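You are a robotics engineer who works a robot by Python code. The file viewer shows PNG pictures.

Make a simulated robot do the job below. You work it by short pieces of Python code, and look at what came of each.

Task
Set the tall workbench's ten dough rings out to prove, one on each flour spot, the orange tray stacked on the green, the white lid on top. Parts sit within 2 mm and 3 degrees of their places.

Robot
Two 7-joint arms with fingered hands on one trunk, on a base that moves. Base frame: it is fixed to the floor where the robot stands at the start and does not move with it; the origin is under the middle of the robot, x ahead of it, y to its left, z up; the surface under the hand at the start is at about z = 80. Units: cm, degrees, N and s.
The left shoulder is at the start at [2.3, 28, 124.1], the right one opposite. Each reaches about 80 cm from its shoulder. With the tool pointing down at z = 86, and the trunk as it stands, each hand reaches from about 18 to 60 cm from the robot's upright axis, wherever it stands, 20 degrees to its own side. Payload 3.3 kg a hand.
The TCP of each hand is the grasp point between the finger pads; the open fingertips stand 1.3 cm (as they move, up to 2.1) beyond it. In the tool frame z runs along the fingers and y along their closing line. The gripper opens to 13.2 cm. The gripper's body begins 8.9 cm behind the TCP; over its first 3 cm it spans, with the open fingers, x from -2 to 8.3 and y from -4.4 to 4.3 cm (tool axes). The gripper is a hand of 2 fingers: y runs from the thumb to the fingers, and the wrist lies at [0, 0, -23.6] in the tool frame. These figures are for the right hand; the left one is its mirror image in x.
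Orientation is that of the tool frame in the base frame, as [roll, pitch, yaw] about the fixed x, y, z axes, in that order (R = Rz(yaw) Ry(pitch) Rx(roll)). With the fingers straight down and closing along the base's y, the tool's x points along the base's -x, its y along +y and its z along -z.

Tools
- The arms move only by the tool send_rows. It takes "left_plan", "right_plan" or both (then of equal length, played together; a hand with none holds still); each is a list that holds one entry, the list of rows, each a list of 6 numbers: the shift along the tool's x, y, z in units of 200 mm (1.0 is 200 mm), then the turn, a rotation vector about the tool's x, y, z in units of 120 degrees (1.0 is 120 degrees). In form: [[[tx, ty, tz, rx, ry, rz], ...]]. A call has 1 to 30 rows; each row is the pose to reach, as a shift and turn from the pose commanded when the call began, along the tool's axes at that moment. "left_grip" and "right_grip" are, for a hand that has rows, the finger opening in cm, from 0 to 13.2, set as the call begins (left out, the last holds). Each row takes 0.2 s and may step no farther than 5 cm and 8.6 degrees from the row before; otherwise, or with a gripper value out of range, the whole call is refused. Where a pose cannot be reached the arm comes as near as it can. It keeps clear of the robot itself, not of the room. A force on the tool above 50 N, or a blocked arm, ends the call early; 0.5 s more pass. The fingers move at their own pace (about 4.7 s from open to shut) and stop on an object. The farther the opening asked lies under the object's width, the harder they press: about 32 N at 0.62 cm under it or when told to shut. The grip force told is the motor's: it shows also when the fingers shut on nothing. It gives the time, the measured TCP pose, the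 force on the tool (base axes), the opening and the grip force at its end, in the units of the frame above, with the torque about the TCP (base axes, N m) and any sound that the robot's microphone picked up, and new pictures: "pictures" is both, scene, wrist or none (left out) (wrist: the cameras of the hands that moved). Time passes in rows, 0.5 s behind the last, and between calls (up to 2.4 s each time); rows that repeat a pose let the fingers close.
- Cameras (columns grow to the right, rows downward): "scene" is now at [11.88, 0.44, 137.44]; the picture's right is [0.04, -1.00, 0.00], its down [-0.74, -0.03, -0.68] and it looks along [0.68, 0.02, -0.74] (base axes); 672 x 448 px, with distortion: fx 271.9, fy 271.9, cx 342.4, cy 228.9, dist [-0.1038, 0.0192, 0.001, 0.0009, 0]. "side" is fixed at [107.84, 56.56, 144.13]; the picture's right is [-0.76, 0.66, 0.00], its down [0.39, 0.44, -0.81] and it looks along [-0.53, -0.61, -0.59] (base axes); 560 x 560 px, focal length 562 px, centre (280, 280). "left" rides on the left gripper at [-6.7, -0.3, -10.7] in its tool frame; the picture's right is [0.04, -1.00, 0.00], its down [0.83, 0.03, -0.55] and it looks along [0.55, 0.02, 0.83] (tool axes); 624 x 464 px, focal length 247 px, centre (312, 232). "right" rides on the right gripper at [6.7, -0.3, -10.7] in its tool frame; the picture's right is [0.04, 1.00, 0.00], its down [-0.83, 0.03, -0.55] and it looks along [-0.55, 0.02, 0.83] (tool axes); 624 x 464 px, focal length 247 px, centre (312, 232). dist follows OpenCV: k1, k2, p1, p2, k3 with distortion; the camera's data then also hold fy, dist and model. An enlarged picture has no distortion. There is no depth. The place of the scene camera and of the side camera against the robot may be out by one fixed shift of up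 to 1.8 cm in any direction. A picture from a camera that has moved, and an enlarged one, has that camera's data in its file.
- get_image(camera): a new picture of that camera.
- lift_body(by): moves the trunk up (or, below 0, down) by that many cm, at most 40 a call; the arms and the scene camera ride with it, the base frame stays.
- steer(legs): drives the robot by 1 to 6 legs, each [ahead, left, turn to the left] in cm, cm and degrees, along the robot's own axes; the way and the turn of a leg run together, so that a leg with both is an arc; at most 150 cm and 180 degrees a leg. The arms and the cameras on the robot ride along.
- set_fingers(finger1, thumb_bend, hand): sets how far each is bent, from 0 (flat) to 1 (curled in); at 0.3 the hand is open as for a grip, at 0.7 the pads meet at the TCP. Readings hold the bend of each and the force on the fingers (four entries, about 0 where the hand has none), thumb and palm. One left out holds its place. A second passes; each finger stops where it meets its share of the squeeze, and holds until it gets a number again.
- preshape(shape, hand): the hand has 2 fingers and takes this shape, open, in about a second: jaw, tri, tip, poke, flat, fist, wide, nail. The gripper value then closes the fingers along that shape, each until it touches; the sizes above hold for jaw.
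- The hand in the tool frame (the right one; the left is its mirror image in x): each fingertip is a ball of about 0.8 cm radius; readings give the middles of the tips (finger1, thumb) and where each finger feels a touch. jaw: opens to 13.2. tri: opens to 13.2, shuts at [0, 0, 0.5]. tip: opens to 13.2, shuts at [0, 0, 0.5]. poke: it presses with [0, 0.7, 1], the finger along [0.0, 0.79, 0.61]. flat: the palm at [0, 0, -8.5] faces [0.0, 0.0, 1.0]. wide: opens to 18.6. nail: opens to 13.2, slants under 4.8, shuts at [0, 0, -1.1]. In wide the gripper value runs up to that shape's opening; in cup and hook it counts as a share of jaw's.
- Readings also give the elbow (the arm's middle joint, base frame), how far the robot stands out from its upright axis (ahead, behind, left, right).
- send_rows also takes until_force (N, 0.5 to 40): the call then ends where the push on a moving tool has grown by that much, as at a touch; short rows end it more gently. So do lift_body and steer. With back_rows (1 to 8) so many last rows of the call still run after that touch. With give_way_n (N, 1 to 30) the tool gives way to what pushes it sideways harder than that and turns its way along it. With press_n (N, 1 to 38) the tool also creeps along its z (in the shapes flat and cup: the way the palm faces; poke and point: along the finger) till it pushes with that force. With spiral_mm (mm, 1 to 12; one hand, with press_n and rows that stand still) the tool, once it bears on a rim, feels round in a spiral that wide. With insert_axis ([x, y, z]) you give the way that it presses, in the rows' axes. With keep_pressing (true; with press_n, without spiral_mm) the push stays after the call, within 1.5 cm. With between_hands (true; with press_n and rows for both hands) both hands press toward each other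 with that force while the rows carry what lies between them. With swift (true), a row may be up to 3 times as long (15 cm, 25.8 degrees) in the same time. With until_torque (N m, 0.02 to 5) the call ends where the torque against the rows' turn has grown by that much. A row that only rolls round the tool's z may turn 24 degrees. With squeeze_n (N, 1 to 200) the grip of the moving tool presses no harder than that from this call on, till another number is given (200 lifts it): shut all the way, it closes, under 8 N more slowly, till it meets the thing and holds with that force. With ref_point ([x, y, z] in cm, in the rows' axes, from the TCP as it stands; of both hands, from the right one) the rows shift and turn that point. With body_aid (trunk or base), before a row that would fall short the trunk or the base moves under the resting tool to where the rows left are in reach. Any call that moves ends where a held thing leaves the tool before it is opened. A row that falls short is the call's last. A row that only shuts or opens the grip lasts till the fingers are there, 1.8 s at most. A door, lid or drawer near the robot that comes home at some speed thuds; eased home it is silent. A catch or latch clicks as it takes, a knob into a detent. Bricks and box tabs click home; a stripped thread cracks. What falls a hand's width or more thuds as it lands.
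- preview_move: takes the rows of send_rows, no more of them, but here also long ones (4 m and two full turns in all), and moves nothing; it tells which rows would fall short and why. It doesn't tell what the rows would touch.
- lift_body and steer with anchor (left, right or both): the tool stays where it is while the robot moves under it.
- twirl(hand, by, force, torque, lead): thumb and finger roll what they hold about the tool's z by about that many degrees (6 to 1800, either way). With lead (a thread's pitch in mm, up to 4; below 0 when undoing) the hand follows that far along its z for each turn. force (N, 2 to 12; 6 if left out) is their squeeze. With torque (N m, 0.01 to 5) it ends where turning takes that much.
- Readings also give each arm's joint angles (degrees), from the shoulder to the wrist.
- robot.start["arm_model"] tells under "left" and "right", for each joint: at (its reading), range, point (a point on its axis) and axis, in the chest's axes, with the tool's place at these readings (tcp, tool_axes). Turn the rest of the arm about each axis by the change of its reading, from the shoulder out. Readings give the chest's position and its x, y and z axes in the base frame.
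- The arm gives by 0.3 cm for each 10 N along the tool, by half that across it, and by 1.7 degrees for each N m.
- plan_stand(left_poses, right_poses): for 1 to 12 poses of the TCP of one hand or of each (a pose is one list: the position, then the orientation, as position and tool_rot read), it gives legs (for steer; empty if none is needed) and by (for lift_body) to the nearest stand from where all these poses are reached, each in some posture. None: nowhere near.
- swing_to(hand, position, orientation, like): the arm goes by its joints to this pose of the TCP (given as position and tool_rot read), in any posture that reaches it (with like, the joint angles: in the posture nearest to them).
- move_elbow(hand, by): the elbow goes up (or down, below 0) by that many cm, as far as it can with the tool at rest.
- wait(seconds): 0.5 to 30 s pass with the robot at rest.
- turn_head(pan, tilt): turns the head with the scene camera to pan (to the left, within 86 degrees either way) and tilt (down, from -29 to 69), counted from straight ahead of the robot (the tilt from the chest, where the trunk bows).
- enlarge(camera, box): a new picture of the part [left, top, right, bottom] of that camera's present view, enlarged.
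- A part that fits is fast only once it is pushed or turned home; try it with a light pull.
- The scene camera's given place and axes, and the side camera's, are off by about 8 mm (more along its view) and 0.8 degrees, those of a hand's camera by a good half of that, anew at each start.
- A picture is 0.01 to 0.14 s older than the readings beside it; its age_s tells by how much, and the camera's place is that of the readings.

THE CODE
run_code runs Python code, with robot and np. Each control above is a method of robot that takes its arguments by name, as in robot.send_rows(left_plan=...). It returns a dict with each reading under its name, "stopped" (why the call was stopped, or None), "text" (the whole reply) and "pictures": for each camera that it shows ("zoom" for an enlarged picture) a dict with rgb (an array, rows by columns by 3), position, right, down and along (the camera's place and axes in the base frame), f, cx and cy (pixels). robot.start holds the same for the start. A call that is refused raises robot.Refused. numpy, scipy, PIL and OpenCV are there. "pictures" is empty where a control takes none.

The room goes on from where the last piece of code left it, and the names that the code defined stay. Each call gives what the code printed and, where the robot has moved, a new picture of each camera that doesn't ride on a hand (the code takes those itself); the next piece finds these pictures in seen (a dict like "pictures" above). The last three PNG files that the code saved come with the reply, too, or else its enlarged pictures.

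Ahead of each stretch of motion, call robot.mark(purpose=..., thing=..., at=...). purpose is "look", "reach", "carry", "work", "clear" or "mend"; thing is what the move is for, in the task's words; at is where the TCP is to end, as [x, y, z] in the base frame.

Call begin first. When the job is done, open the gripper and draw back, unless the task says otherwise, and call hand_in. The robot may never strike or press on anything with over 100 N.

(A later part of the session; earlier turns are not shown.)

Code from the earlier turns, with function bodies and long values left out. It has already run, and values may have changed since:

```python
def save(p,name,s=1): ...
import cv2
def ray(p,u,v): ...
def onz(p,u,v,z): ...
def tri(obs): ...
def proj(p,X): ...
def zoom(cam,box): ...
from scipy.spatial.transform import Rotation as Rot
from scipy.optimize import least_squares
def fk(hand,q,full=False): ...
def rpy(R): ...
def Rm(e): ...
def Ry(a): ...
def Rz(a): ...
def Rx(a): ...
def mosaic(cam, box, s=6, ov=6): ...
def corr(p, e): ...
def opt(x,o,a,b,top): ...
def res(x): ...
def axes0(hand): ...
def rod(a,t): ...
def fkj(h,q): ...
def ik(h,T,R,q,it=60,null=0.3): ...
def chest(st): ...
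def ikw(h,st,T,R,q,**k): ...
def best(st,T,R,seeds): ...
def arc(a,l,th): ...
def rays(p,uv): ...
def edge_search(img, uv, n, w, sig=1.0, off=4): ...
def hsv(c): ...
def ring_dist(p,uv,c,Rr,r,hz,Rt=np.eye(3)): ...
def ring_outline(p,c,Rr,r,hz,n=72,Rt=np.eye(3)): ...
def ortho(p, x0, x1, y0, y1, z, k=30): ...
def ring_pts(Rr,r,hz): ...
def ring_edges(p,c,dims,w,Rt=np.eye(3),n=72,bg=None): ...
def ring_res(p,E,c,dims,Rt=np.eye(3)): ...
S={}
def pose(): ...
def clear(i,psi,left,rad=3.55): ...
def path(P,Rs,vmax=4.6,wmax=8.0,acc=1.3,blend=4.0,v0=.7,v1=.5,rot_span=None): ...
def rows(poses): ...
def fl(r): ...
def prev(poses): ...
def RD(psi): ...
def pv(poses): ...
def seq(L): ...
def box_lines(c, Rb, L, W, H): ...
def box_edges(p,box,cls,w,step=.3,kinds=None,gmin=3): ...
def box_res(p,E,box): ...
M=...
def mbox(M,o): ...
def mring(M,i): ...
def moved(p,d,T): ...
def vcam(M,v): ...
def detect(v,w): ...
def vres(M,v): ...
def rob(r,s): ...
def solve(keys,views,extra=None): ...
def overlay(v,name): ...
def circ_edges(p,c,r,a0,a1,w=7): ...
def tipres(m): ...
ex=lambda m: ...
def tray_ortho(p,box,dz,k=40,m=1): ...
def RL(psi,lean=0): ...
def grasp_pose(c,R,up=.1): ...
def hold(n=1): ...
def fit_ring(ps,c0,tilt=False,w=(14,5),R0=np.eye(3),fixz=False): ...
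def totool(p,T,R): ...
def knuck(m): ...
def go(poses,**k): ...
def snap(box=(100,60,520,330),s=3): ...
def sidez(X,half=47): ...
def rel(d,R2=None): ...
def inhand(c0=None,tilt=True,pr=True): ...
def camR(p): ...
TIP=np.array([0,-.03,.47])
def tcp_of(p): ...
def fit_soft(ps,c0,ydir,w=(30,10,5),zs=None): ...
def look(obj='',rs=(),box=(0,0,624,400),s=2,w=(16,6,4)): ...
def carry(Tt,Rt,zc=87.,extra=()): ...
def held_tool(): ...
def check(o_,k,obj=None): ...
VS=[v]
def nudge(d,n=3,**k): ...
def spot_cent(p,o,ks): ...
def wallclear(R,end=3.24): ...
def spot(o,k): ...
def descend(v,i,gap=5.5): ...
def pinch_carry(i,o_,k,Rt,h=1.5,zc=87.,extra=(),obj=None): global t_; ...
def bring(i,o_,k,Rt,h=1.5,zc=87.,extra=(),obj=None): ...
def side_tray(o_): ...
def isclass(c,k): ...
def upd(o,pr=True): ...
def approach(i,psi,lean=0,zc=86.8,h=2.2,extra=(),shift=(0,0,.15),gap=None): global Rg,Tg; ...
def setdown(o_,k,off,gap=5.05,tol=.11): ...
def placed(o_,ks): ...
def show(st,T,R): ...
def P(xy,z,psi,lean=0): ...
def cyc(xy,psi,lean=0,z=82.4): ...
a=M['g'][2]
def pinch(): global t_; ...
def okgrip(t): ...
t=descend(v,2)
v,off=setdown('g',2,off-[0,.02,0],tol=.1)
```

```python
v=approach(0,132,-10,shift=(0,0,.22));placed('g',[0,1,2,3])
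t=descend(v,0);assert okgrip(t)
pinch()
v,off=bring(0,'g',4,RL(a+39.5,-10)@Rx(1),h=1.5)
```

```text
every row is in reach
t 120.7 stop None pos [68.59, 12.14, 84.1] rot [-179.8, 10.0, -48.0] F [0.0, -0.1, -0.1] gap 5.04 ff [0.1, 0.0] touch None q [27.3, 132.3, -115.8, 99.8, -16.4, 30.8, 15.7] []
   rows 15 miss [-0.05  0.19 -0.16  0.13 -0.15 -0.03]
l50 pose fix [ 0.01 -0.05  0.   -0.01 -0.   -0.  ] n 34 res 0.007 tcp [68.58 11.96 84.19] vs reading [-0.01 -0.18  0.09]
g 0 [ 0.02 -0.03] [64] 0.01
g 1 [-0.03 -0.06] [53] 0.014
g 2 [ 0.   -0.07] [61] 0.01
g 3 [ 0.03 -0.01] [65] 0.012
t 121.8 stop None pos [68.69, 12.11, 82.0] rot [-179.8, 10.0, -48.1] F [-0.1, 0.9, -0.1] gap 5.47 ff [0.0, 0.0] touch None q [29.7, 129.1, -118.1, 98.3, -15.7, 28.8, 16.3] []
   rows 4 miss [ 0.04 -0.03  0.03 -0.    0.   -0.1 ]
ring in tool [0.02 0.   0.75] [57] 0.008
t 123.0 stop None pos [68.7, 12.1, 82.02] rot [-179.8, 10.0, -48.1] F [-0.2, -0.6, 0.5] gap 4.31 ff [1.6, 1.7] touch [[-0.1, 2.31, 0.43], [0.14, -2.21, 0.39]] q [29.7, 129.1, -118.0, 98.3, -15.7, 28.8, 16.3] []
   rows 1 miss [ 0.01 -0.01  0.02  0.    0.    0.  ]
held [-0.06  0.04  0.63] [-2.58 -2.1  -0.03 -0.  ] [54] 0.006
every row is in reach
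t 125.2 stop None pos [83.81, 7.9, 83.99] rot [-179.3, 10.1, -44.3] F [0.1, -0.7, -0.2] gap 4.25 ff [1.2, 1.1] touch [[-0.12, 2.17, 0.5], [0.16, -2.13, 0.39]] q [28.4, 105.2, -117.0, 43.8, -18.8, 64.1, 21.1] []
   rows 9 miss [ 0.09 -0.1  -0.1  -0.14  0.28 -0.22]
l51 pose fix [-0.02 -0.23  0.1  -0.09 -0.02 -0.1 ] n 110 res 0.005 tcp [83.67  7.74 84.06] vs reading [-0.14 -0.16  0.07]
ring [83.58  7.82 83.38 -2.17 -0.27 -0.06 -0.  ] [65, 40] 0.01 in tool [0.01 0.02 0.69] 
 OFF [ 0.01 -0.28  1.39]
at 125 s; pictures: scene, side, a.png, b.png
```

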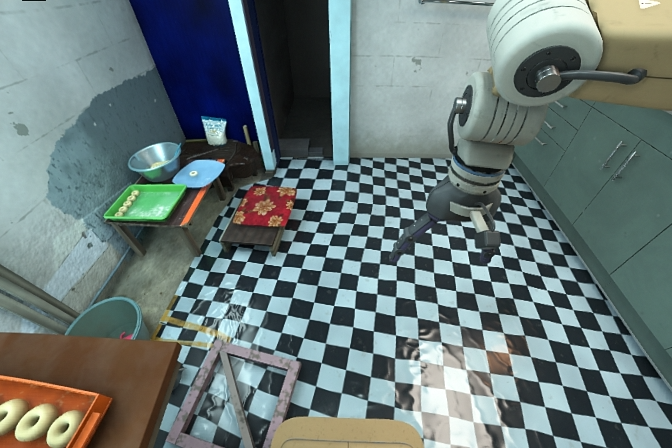

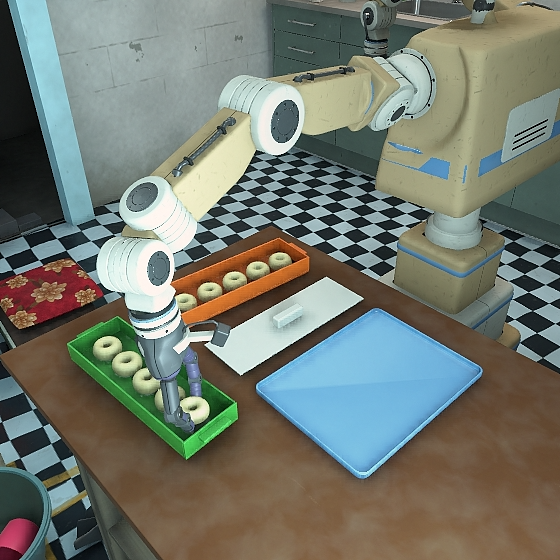

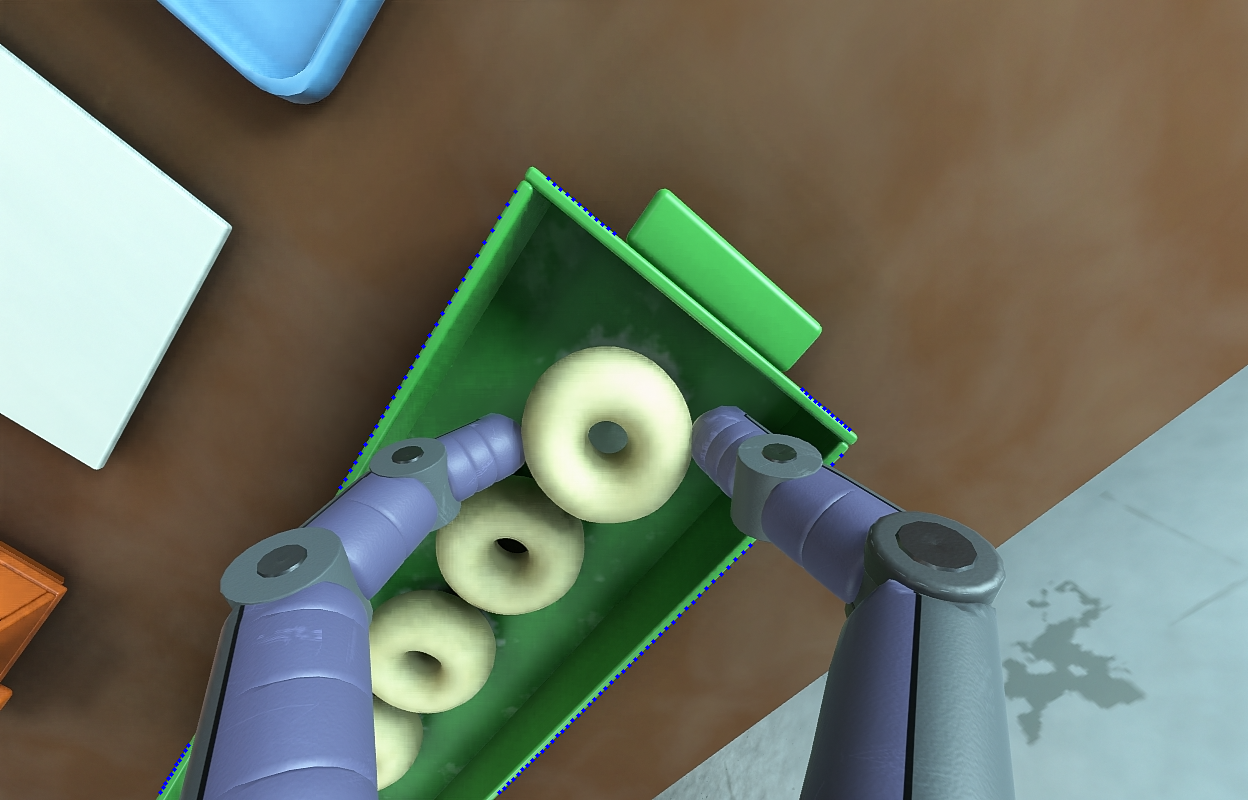

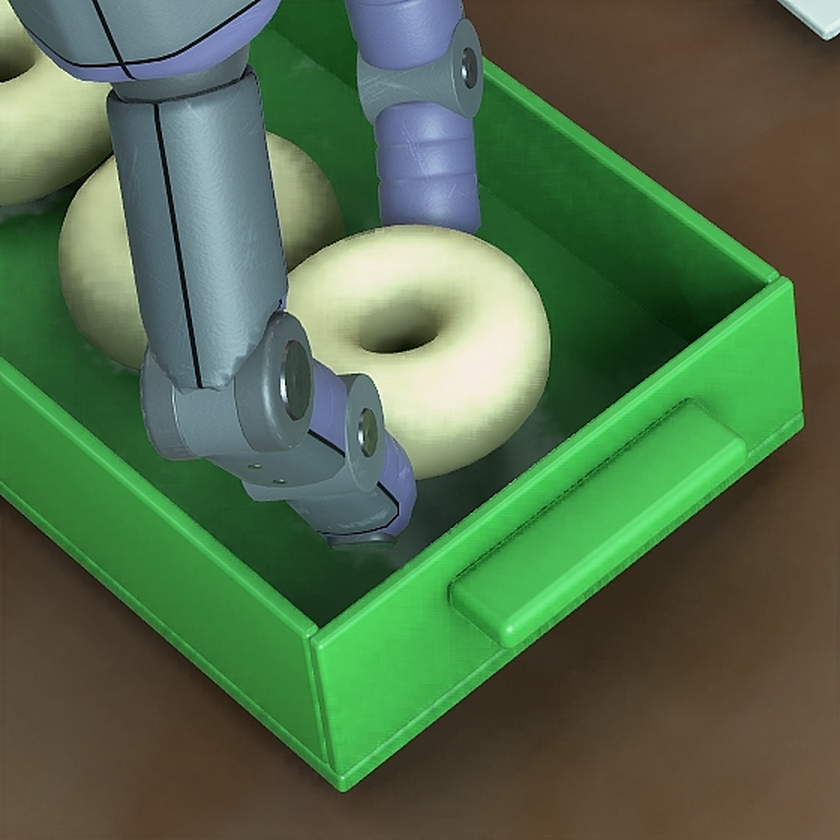

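```python
v,off=setdown('g',4,off*[1,.85,1],4.95,tol=.1)
```

```text
t 126.4 stop None pos [83.69, 8.34, 82.84] rot [-179.2, 10.0, -44.4] F [-0.1, -0.6, -0.2] gap 4.25 ff [1.0, 1.2] touch [[-0.16, 2.2, 0.45], [0.14, -2.11, 0.38]] q [33.4, 103.6, -122.2, 42.3, -17.8, 63.6, 21.6] []
   rows 4 miss [-0.11  0.2   0.21  0.   -0.14 -0.12]
l52 pose fix [-0.09 -0.12  0.01 -0.03 -0.   -0.05] n 121 res 0.003 tcp [83.72  8.04 82.81] vs reading [ 0.03 -0.3  -0.03]
ring [83.63  8.11 82.13 -4.65 -1.79 -0.06 -0.  ] [63, 30] 0.011 in tool [0.01 0.02 0.68] 
 OFF [0.05 0.02 0.15]
t 128.0 stop None pos [83.71, 8.15, 82.67] rot [-179.2, 10.0, -44.4] F [-0.2, 0.2, 0.4] gap 5.0 ff [0.1, 0.0] touch None q [32.9, 103.8, -121.5, 43.0, -18.1, 63.1, 21.5] []
   rows 1 miss [ 0.02 -0.19 -0.17  0.    0.    0.  ]
l53 pose fix [-0.12 -0.11 -0.07 -0.01  0.02 -0.  ] n 110 res 0.003 tcp [83.63  7.99 82.75] vs reading [-0.08 -0.16  0.08]
ring [83.6   8.14 81.96 -1.1  -1.01  0.   -0.  ] [57, 29] 0.006 in tool [ 0.02 -0.08  0.8 ] 
 OFF [ 0.03  0.04 -0.02]
at 128 s; pictures: scene, side, a.png, b.png
```

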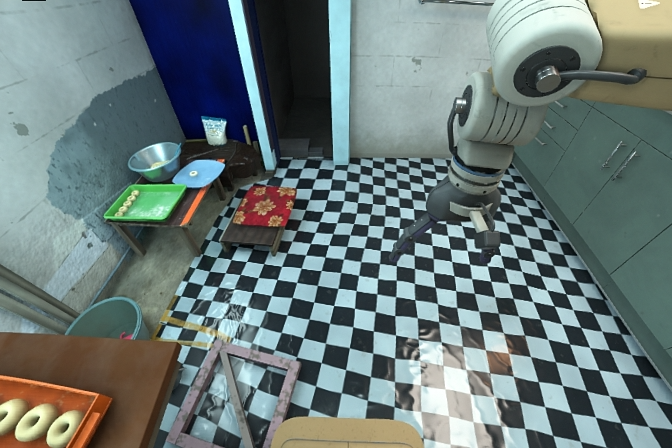

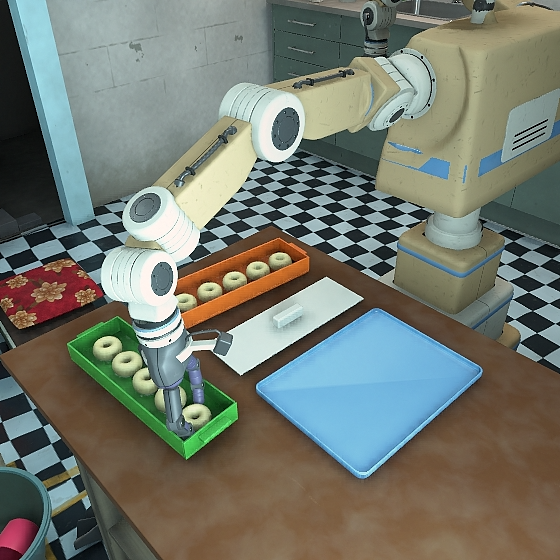

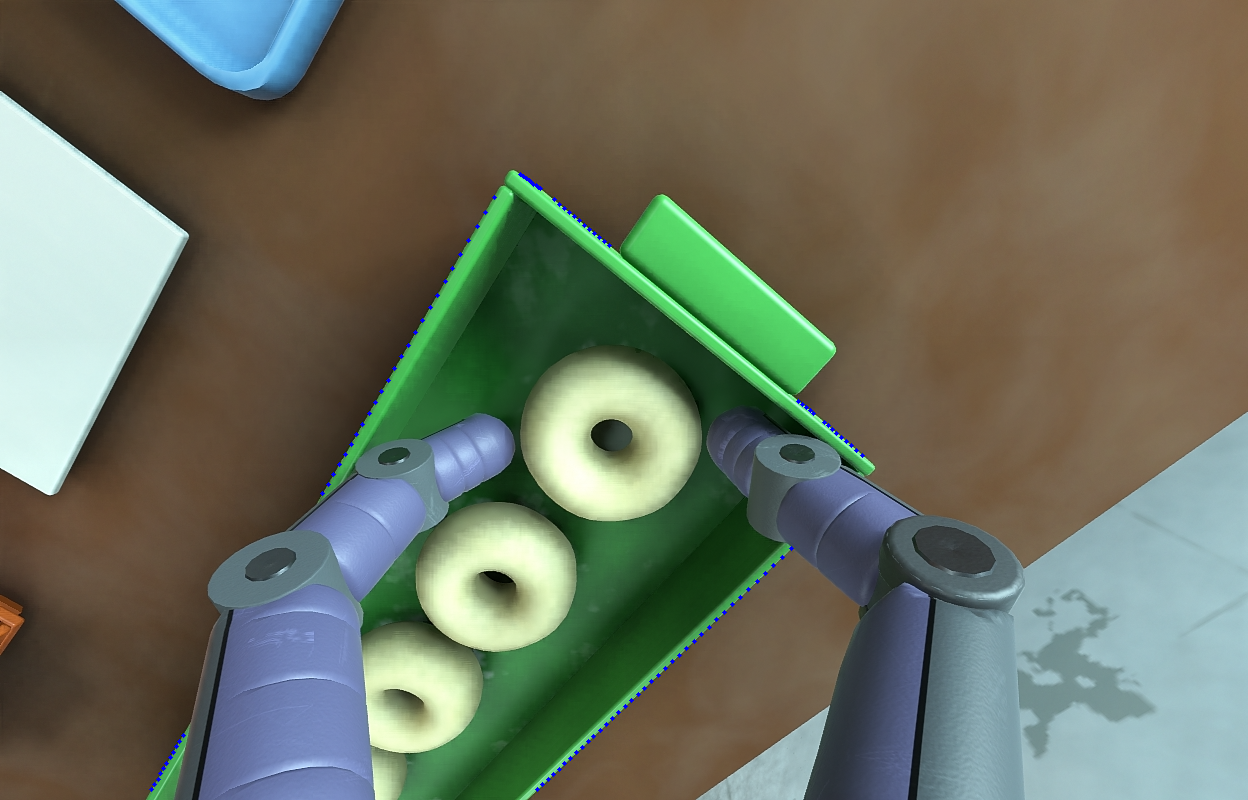

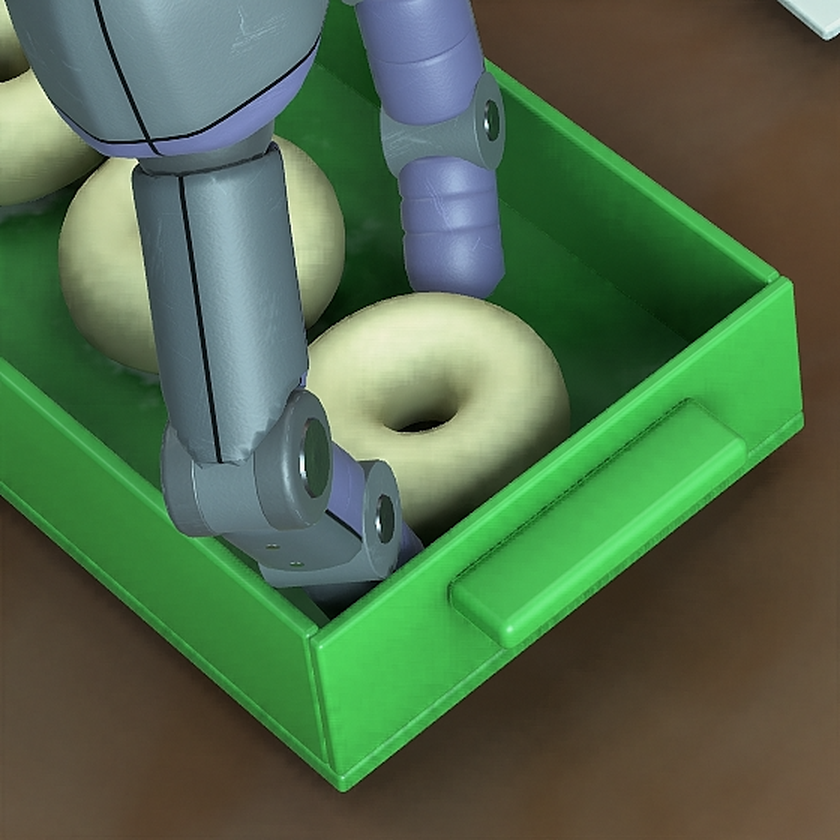

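```python
T,R=pose();zt=M['zt'][0];ao=M['o'][2]+180
Rg=RL(ao);Tg=np.r_[M['o'][:2],zt-1.1]-Rg@TIP
p1=path([T,[T[0],T[1],86.6],[81.5,6,87.2]],[R,RL(139,-8)],blend=[(1.5,2)],rot_span=(3,0),v0=.5,v1=1.2,acc=1.1)
p2=path([p1[-1][0],[Tg[0]+1,Tg[1]+1,87.5],Tg+[0,0,3]],[p1[-1][1],Rg],blend=[(5,1.5)],v0=1.2,v1=.3,acc=1.1)
print(pv(p1+p2+[(Tg,Rg),P(M['o'],89,ao),P([70,-10],89,140),P(M['g'],89,a),P(M['g'],86.5,a)]))
robot.mark(purpose='clear',thing='dough ring',at=p1[-1][0].round(1).tolist());go(p1)
T,R=pose();p2=path([T,[Tg[0]+1,Tg[1]+1,87.5],Tg+[0,0,3]],[R,Rg],blend=[(5,1.5)],v0=1.2,v1=.3,acc=1.1);r=pv(p2+[(Tg,Rg)]);print(r);assert r.startswith('every')
robot.mark(purpose='reach',thing='orange tray',at=Tg.round(1).tolist());go(p2,left_grip=11.0)
v=look('ol');VS.append(v);overlay(v,'a.png')
placed('g',range(5));new,sv=side_tray('g');overlay(sv,'b.png')
```

```text
every row is in reach
t 129.4 stop None pos [81.5, 6.05, 87.29] rot [-179.8, 8.3, -41.0] F [0.5, 0.5, 0.4] gap 4.98 ff [0.0, 0.0] touch None q [20.5, 116.4, -102.9, 60.6, -24.1, 57.6, 22.3] []
   rows 4 miss [ 0.    0.05  0.09  0.35  0.1  -0.03]
every row is in reach
t 131.9 stop None pos [59.2, -15.05, 86.45] rot [180.0, -0.2, -2.4] F [0.6, 0.8, -0.6] gap 10.68 ff [0.1, 0.0] touch None q [23.7, 129.7, -56.5, 133.0, -45.0, 9.0, 106.7] []
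   rows 10 miss [-0.04 -0.07  0.12 -0.01 -0.2   0.1 ]
l54 pose fix [-0.03 -0.07 -0.    0.01  0.02 -0.01] n 273 res 0.005 tcp [ 59.12 -15.23  86.53] vs reading [-0.08 -0.18  0.08]
g 0 [ 0.02 -0.03] [64] 0.01
g 1 [-0.03 -0.06] [53] 0.017
g 2 [ 0.   -0.07] [61] 0.009
g 3 [ 0.03 -0.01] [66] 0.012
g 4 [0.04 0.09] [52] 0.008
g moved by [-0.   -0.02  0.03] 0.007
at 132 s; pictures: scene, side, a.png, b.png
```

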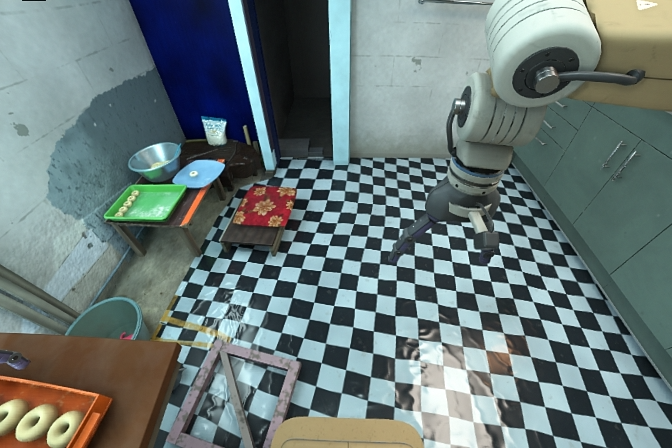

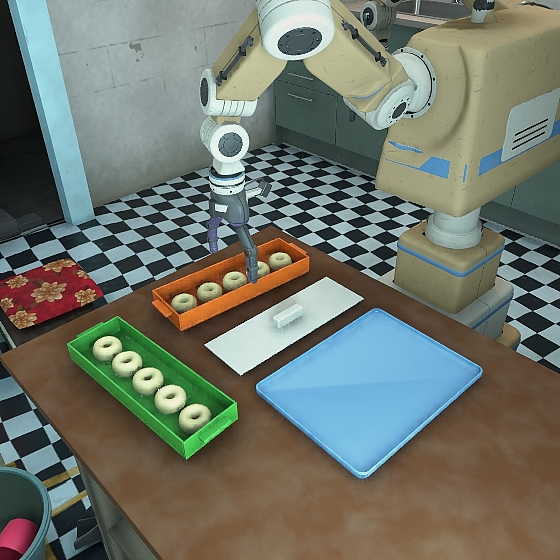

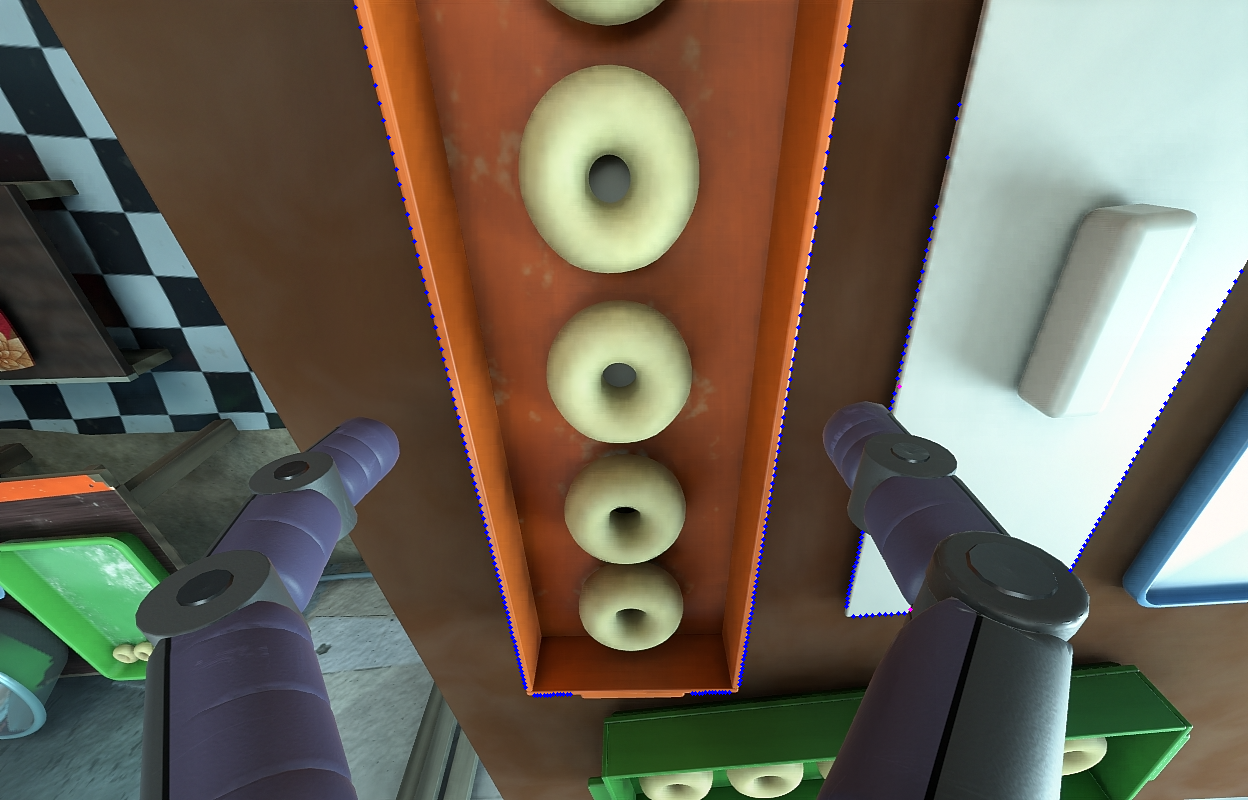

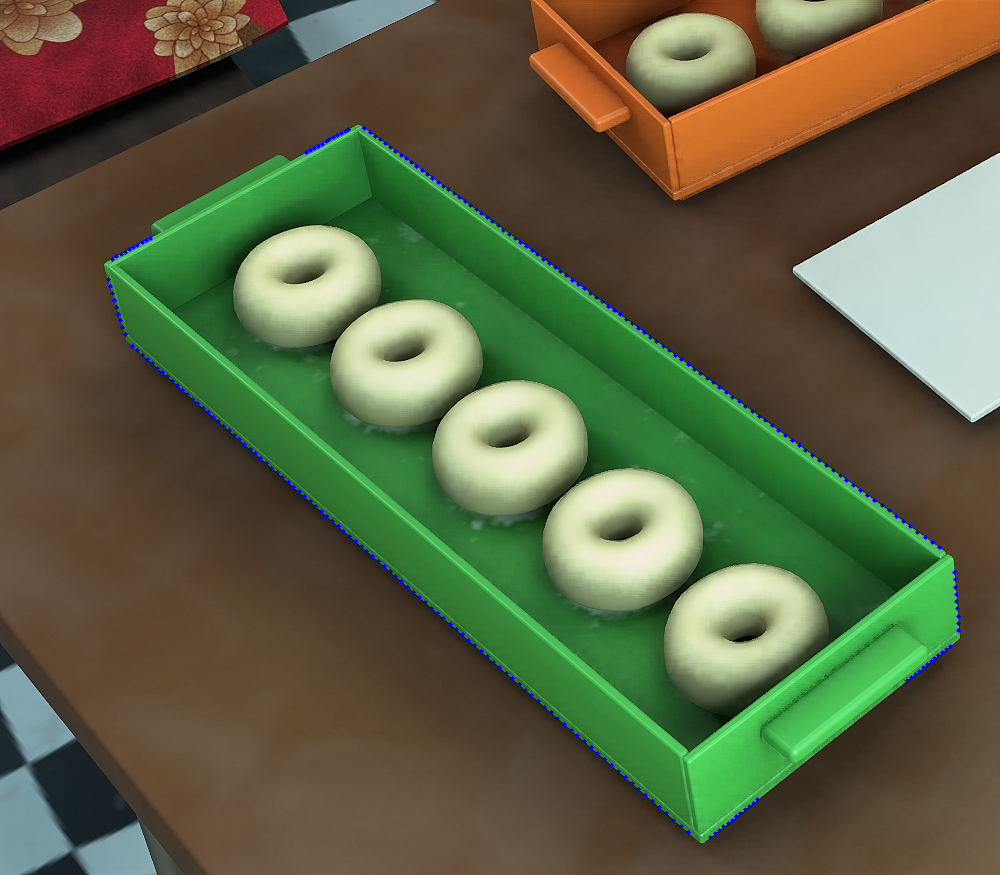

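```python
print(S['left_fingertips'])
d=Tg-v['T'];print(d);nudge(d*[.85,.85,1],4)
v=look('ol');c,Rb,*_=mbox(M,'o');print('tray in tool',v['R'].T@(c-v['T']),rpy(v['R']@Rg.T))
t=v['R'].T@(c-v['T']);assert abs(t[0])<.3 and abs(t[1])<.35
o=go(hold(1),left_grip=8.8,squeeze_n=14);print(o['left_fingertips'],o['left_gripper_force'])
v=look('l');overlay(v,'a.png');save(sidez(c),'b.png',1.5)
```

```text
[[-0.08, 6.27, 0.61], [0.04, -6.3, 0.51]]
[ 0.11  0.25 -3.2 ]
t 132.9 stop None pos [59.24, -14.87, 83.17] rot [179.9, -0.1, -2.5] F [0.1, 0.1, 0.2] gap 10.68 ff [0.0, 0.0] touch None q [22.6, 124.2, -60.7, 131.3, -43.0, 3.2, 105.2] []
   rows 4 miss [-0.06 -0.03 -0.08 -0.1   0.1  -0.1 ]
l55 pose fix [-0.09 -0.13 -0.05  0.    0.01 -0.04] n 218 res 0.005 tcp [ 59.24 -15.05  83.22] vs reading [ 0.   -0.18  0.05]
tray in tool [-0.01 -0.1  -0.74] [-0.05 -0.19 -0.04]
t 134.2 stop None pos [59.23, -14.87, 83.2] rot [179.9, -0.1, -2.5] F [0.2, -0.6, 0.8] gap 8.88 ff [14.4, 13.8] touch [[0.03, 4.62, 0.55], [-0.01, -4.98, 0.31]] q [22.6, 124.2, -60.6, 131.3, -43.0, 3.2, 105.2] []
   rows 1 miss [-0.01  0.    0.03  0.    0.    0.  ]
[[-0.02, 5.16, 0.52], [-0.04, -5.62, 0.46]] 9.9
l56 pose fix [-0.01 -0.06 -0.07 -0.08  0.04 -0.03] n 47 res 0.004 tcp [ 59.32 -14.99  83.24] vs reading [ 0.09 -0.12  0.04]
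at 134 s; pictures: scene, side, a.png, b.png
```

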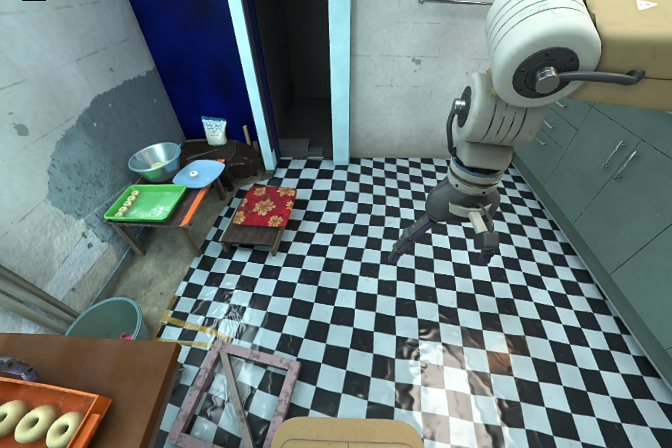

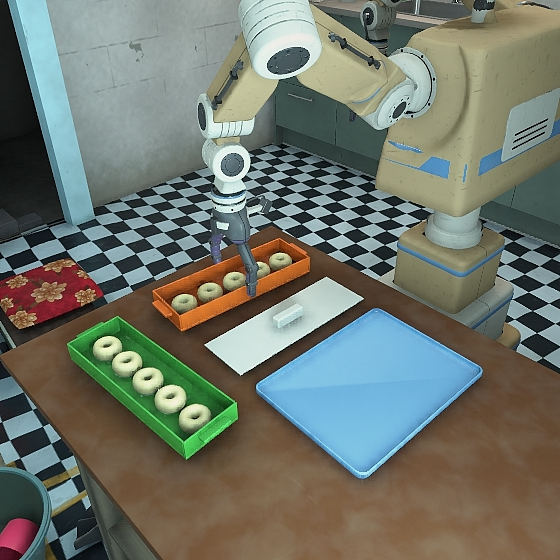

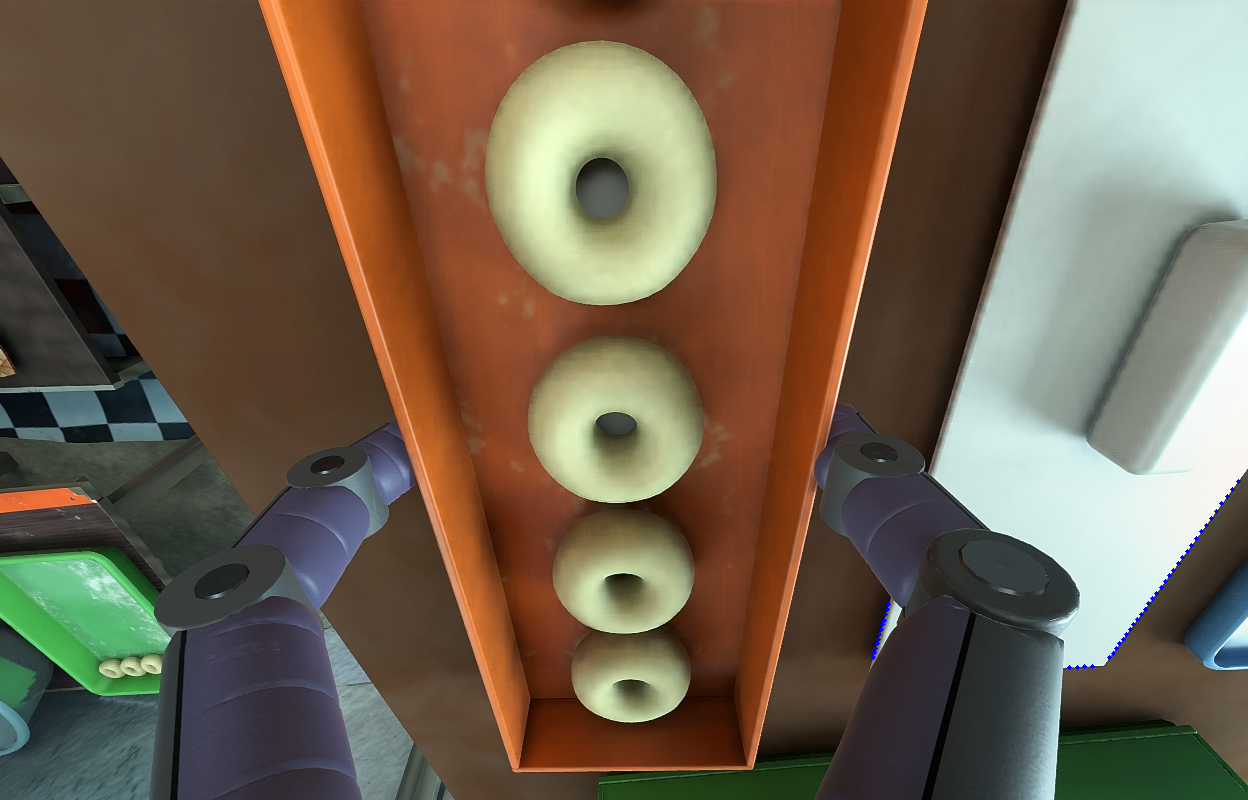

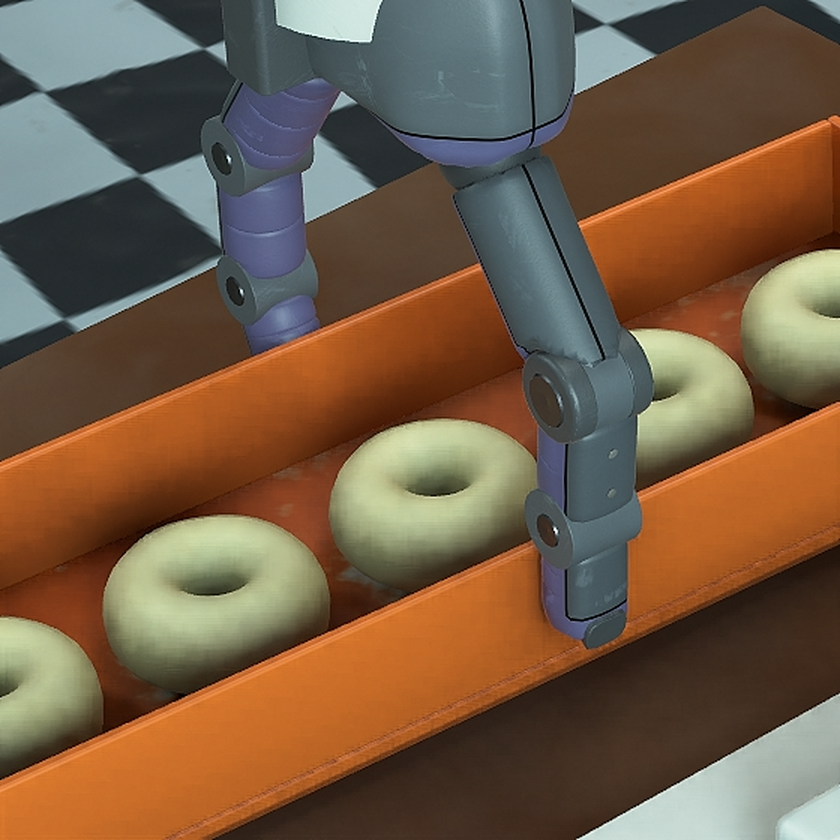

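```python
def fit_box(ps,c0,R0,cls,H,w=(20,8,4),kinds=None,pri=(.5,.5,.5,3,3,3),shift=False):
    L,W,_=M['LWH'];x=np.zeros(6)
    def un(x): return (c0+x[:3],Rot.from_rotvec(np.radians(x[3:6])).as_matrix()@R0,L,W,H)
    for w_ in w:
        E=[box_edges(p,un(x),cls,w_,kinds=kinds) for p in ps]
        s=least_squares(lambda x:np.r_[np.concatenate([.6*rob(box_res(p,e,un(x)),.04 if w_<10 else .15) for p,e in zip(ps,E)]),x/pri],x,x_scale=[.1,.1,.1,.5,.5,.5]);x=s.x
    rs=[box_res(p,e,un(x)) for p,e in zip(ps,E)];print(' fit n',[len(r) for r in rs],'res',[np.median(np.abs(r)).round(3) for r in rs],'sd',np.sqrt(np.diag(np.linalg.inv(s.jac.T@s.jac))))
    return un(x),E
def draw_box(p,E,box,name,im=None):
    im=p['rgb'].copy() if im is None else im
    for i,ed in E:
        for e,r in zip(ed,box_res(p,[(i,ed)],box)):cv2.circle(im,(int(e[0]),int(e[1])),2,(0,0,255) if abs(r)<.04 else (255,0,255),-1)
    save(im,name)
def rv(R): return np.degrees(Rot.from_matrix(R).as_rotvec())
H=M['LWH'][2]
b,E=fit_box([vcam(M,v)],c,Rz(ao),'o',H);bt=v['R'].T@(b[0]-v['T']);bR=v['R'].T@b[1];print(bt,rv(b[1]@Rz(ao).T))
T,R=pose();gc=np.r_[M['g'][:2],zt+H]
robot.mark(purpose='carry',thing='orange tray',at=(gc-RL(a)@bt).round(1).tolist())
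o=go(path([T,T+[0,0,3]],[R,R],vmax=1.5,v0=.25,v1=.8,acc=.6));print(o['left_moment'])
v=look('lg');b,E=fit_box([vcam(M,v)],v['T']+v['R']@bt,v['R']@bR,'o',H);bt=v['R'].T@(b[0]-v['T']);bR=v['R'].T@b[1];print(bt,rv(b[1]@Rz(ao).T));draw_box(vcam(M,v),E,b,'a.png')
```

```text
fit n [159] res [np.float64(0.002)] sd [0.06 0.01 0.01 0.24 0.11 0.06]
[ 0.03 -0.24 -0.71] [-0.01  0.07  0.06]
t 135.7 stop None pos [59.43, -14.74, 86.22] rot [179.9, -0.1, -2.5] F [-1.3, 0.2, -2.7] gap 8.94 ff [6.5, 6.7] touch [[-0.05, 4.59, 0.45], [-0.03, -4.99, 0.16]] q [23.1, 130.0, -57.4, 132.9, -43.8, 8.8, 106.0] []
   rows 4 miss [0.2  0.13 0.02 0.   0.   0.  ]
[-0.02, -0.02, 0.02]
l57 pose fix [ 0.05 -0.11 -0.05 -0.16  0.   -0.06] n 88 res 0.005 tcp [ 59.29 -14.98  86.27] vs reading [-0.14 -0.24  0.05]
 fit n [153] res [np.float64(0.002)] sd [0.07 0.02 0.01 0.31 0.11 0.06]
[ 0.02 -0.27 -0.69] [ 0.06 -0.01  0.  ]
Traceback (most recent call last):
  File "code59", line 21, in <module>
    v=look('lg');b,E=fit_box([vcam(M,v)],v['T']+v['R']@bt,v['R']@bR,'o',H);bt=v['R'].T@(b[0]-v['T']);bR=v['R'].T@b[1];print(bt,rv(b[1]@Rz(ao).T));draw_box(vcam(M,v),E,b,'a.png')
                                                                                                                                                  ~~~~~~~~^^^^^^^^^^^^^^^^^^^^^^^
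  File "code59", line 12, in draw_box
    for i,ed in E:
        ^^^^
ValueError: too many values to unpack (expected 2)
at 136 s; pictures: scene, side, 621_zoom.png, 622_zoom.png, 623_zoom.png
```

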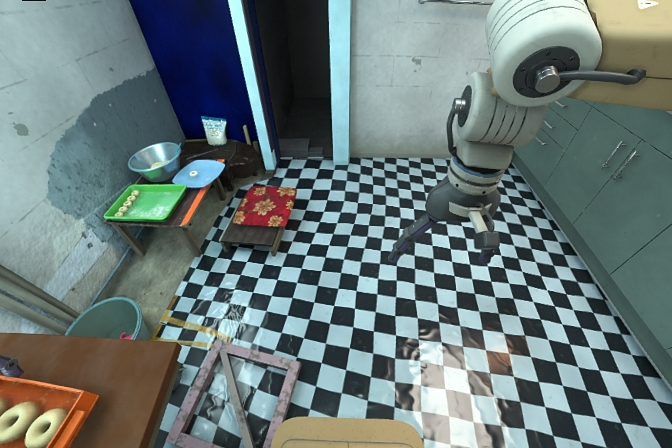

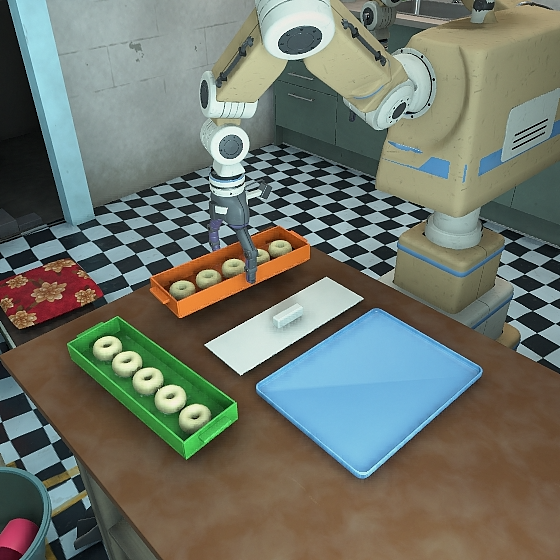

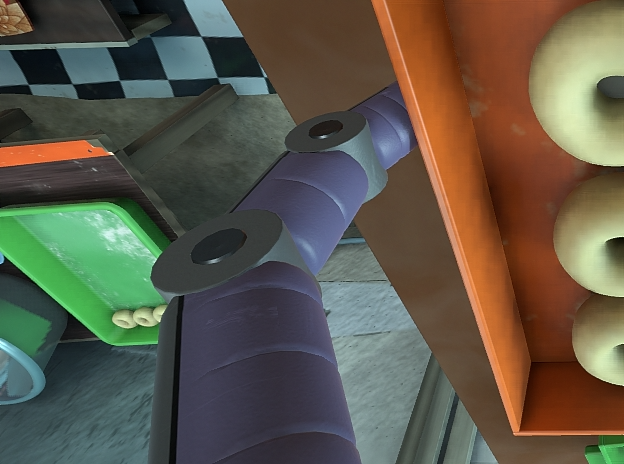

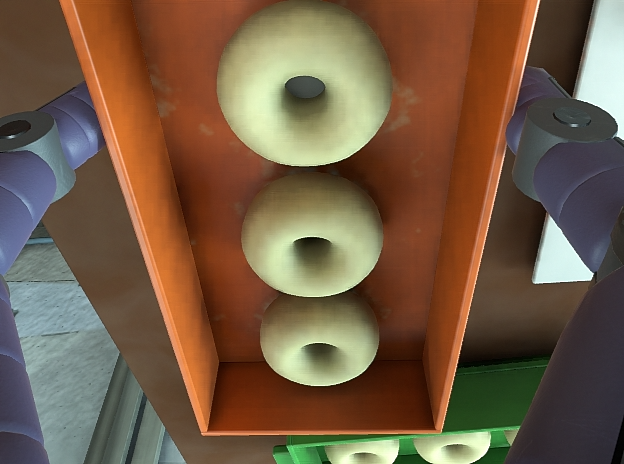

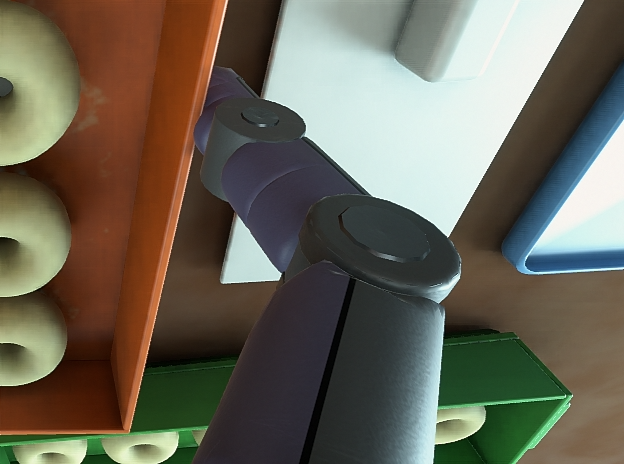

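```python
T,R=pose();Rt=Rz(a)@bR.T;Tt=gc-Rt@bt
dR=R@v['R'].T
p_=path([T,[T[0],T[1],89.3],[Tt[0],Tt[1],89.3],Tt+[0,0.08,1.4]],[R,Rt],blend=[(2.5,4),(4,1.0)],rot_span=(1.5,2),vmax=3.2,wmax=6,acc=.6,v0=.5,v1=.25)
r=pv(p_+[(Tt,Rt)]);print(len(p_),r);assert r.startswith('every')
robot.mark(purpose='carry',thing='orange tray',at=Tt.round(1).tolist())
o=go(p_,left_grip=8.45,squeeze_n=14)
def side_full():
    return corr(mosaic('side',[55,285,250,465],5),M['S'])
def stack_check(cls,Hh,goal,obj='l',kinds=None):
    global bt,bR
    v=look(obj) if obj else look('')
    ps_=side_full();ph=vcam(M,v)
    b,E=fit_box([ph],v['T']+v['R']@bt,v['R']@bR,cls,Hh);bt=v['R'].T@(b[0]-v['T']);bR=v['R'].T@b[1]
    Ra=Rz(a);print('hand cam  off(a,b,z)',Ra.T@(b[0]-goal),'rot',rv(Ra.T@b[1]),'in tool',bt);draw_box(ph,E[0],b,'a.png')
    b2,E2=fit_box([ps_],b[0],b[1],cls,Hh,w=(12,6,3),pri=(.1,.1,.07,.2,.15,.2),kinds=kinds)
    print('with side off(a,b,z)',Ra.T@(b2[0]-goal),'rot',rv(Ra.T@b2[1]));draw_box(ps_,E2[0],b2,'b.png');return b2,ps_,v
b,ps_,v=stack_check('o',H,gc)
```

```text
19 every row is in reach
t 140.0 stop None pos [84.33, -2.62, 88.14] rot [179.9, -0.3, -83.4] F [0.4, -0.2, -3.2] gap 8.75 ff [14.2, 14.1] touch [[-0.03, 4.67, 0.48], [-0.03, -4.96, 0.31]] q [13.3, 117.6, -88.5, 62.9, -19.8, 53.0, -9.9] []
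   rows 19 miss [-0.21  0.08  0.04 -0.07 -0.13  0.22]
l58 pose fix [-0.09 -0.03  0.02 -0.01  0.03 -0.02] n 85 res 0.006 tcp [84.36 -2.79 88.11] vs reading [ 0.03 -0.17 -0.03]
 fit n [83] res [np.float64(0.002)] sd [0.13 0.5  0.03 0.37 2.89 0.07]
hand cam  off(a,b,z) [0.01 0.2  1.42] rot [-0.06  0.08  0.11] in tool [ 0.02 -0.25 -0.7 ]
 fit n [196] res [np.float64(0.006)] sd [0.02 0.04 0.04 0.1  0.13 0.06]
with side off(a,b,z) [-0.06  0.23  1.42] rot [-0.14  0.31  0.12]
at 140 s; pictures: scene, side, a.png, b.png
```

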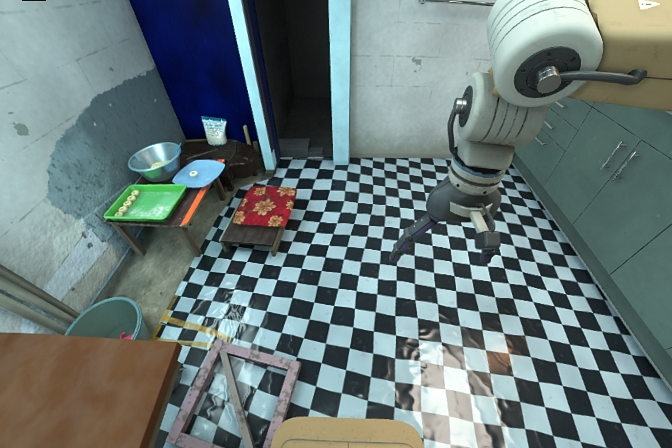

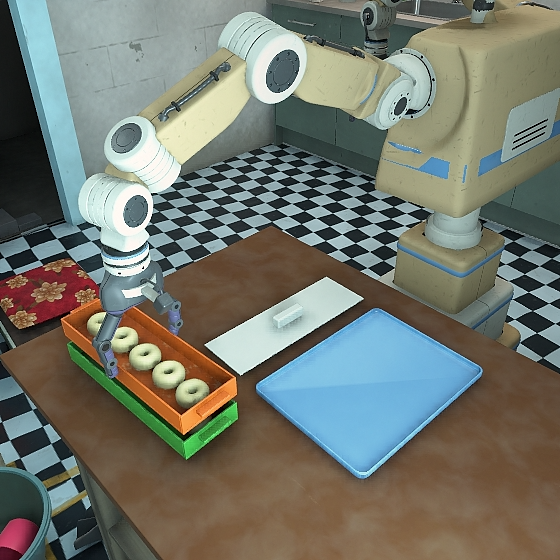

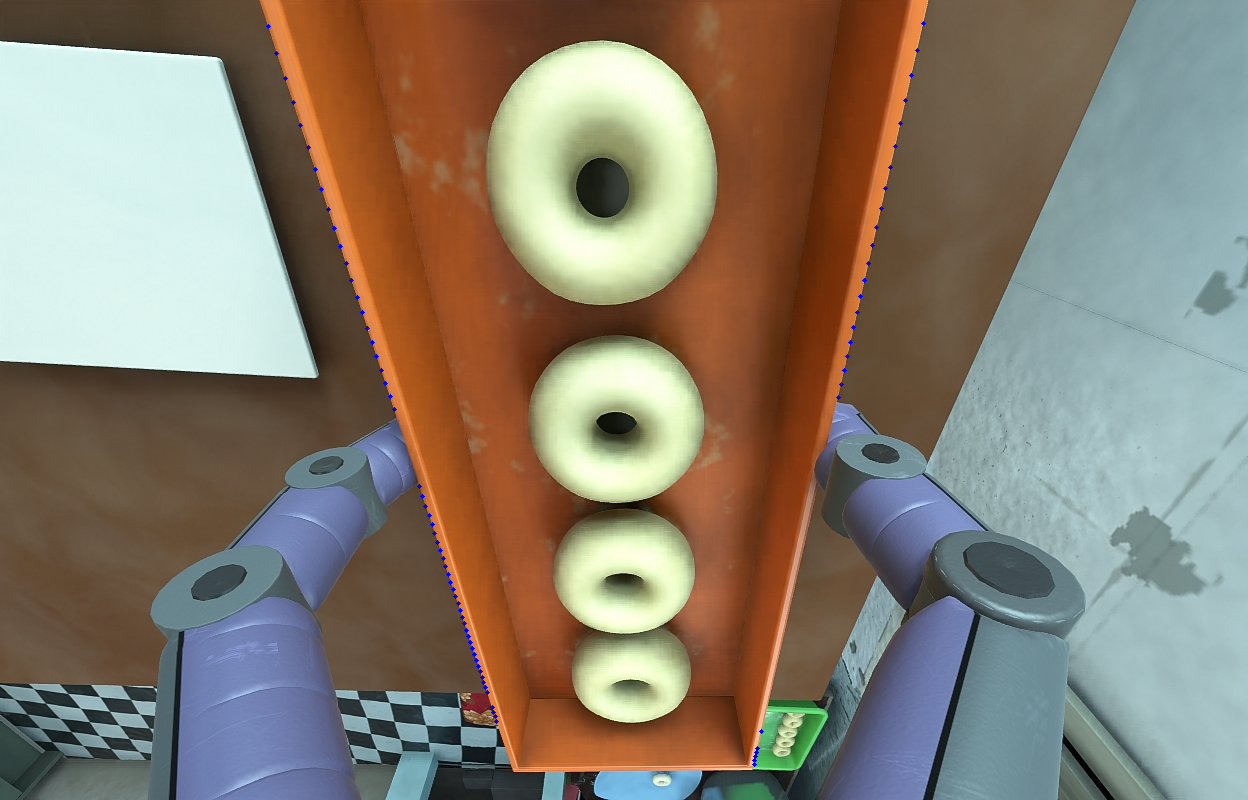

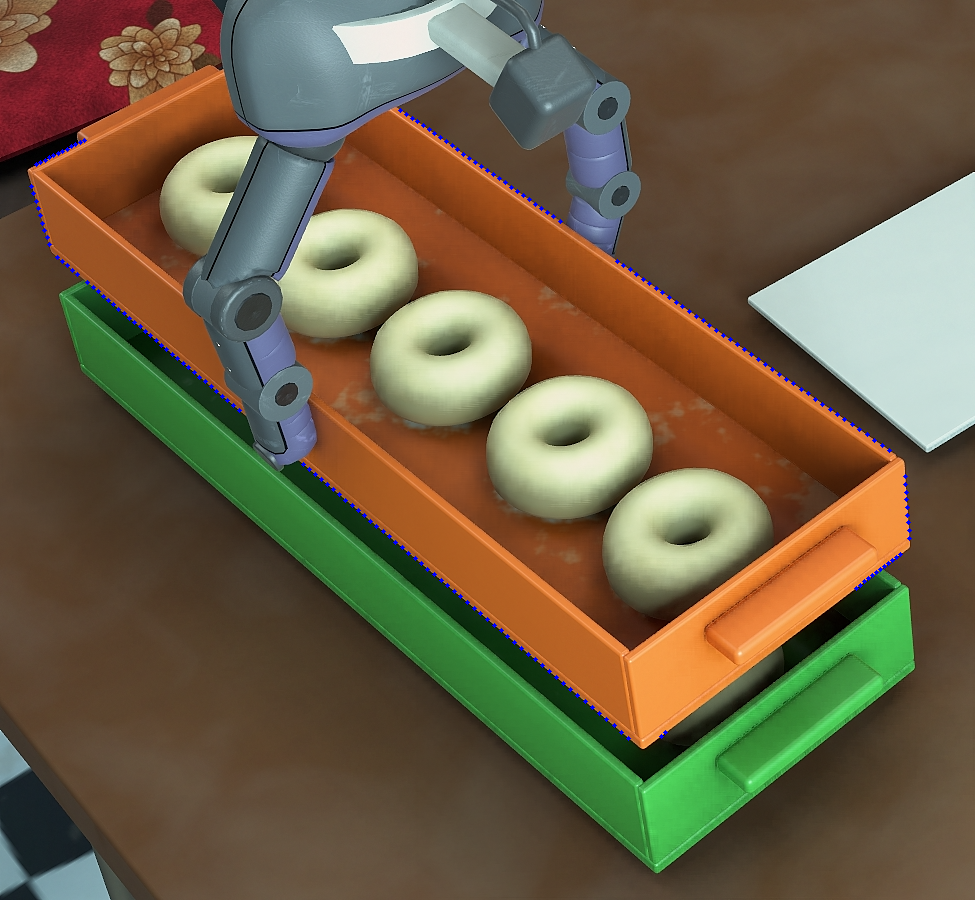

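```python
T,R=pose();d=Rz(a)@[.03,-.185,0];R2=Rz(-.11)@R
poses=[(T+d*f+[0,0,-z],R2) for f,z in [(.7,.25),(1,.5),(1,.72),(1,.92),(1,1.1),(1,1.27),(1,1.42),(1,1.54),(1,1.62)]]
o=go(poses,until_force=5);print(o['left_moment'])
b,ps_,v=stack_check('o',H,gc)
```

```text
t 142.0 stop None pos [84.62, -2.69, 86.57] rot [-180.0, -0.3, -83.5] F [-1.0, 0.2, 0.8] gap 8.74 ff [14.5, 14.3] touch [[0.03, 4.65, 0.53], [0.08, -4.99, 0.22]] q [14.1, 115.2, -89.4, 61.4, -19.3, 52.1, -9.8] []
   rows 9 miss [ 0.11 -0.12  0.05  0.01 -0.1   0.01]
[-0.03, 0.04, 0.0]
l59 pose fix [-0.06 -0.06 -0.   -0.03  0.    0.02] n 73 res 0.005 tcp [84.56 -2.76 86.65] vs reading [-0.06 -0.07  0.08]
 fit n [107] res [np.float64(0.002)] sd [0.11 0.3  0.02 0.25 1.79 0.06]
hand cam  off(a,b,z) [-0.01  0.01 -0.  ] rot [-0.24 -0.21  0.12] in tool [ 0.06 -0.23 -0.74]
 fit n [206] res [np.float64(0.006)] sd [0.02 0.04 0.04 0.09 0.13 0.06]
with side off(a,b,z) [-0.04  0.04 -0.04] rot [-0.25 -0.04  0.11]
at 142 s; pictures: scene, side, a.png, b.png
```

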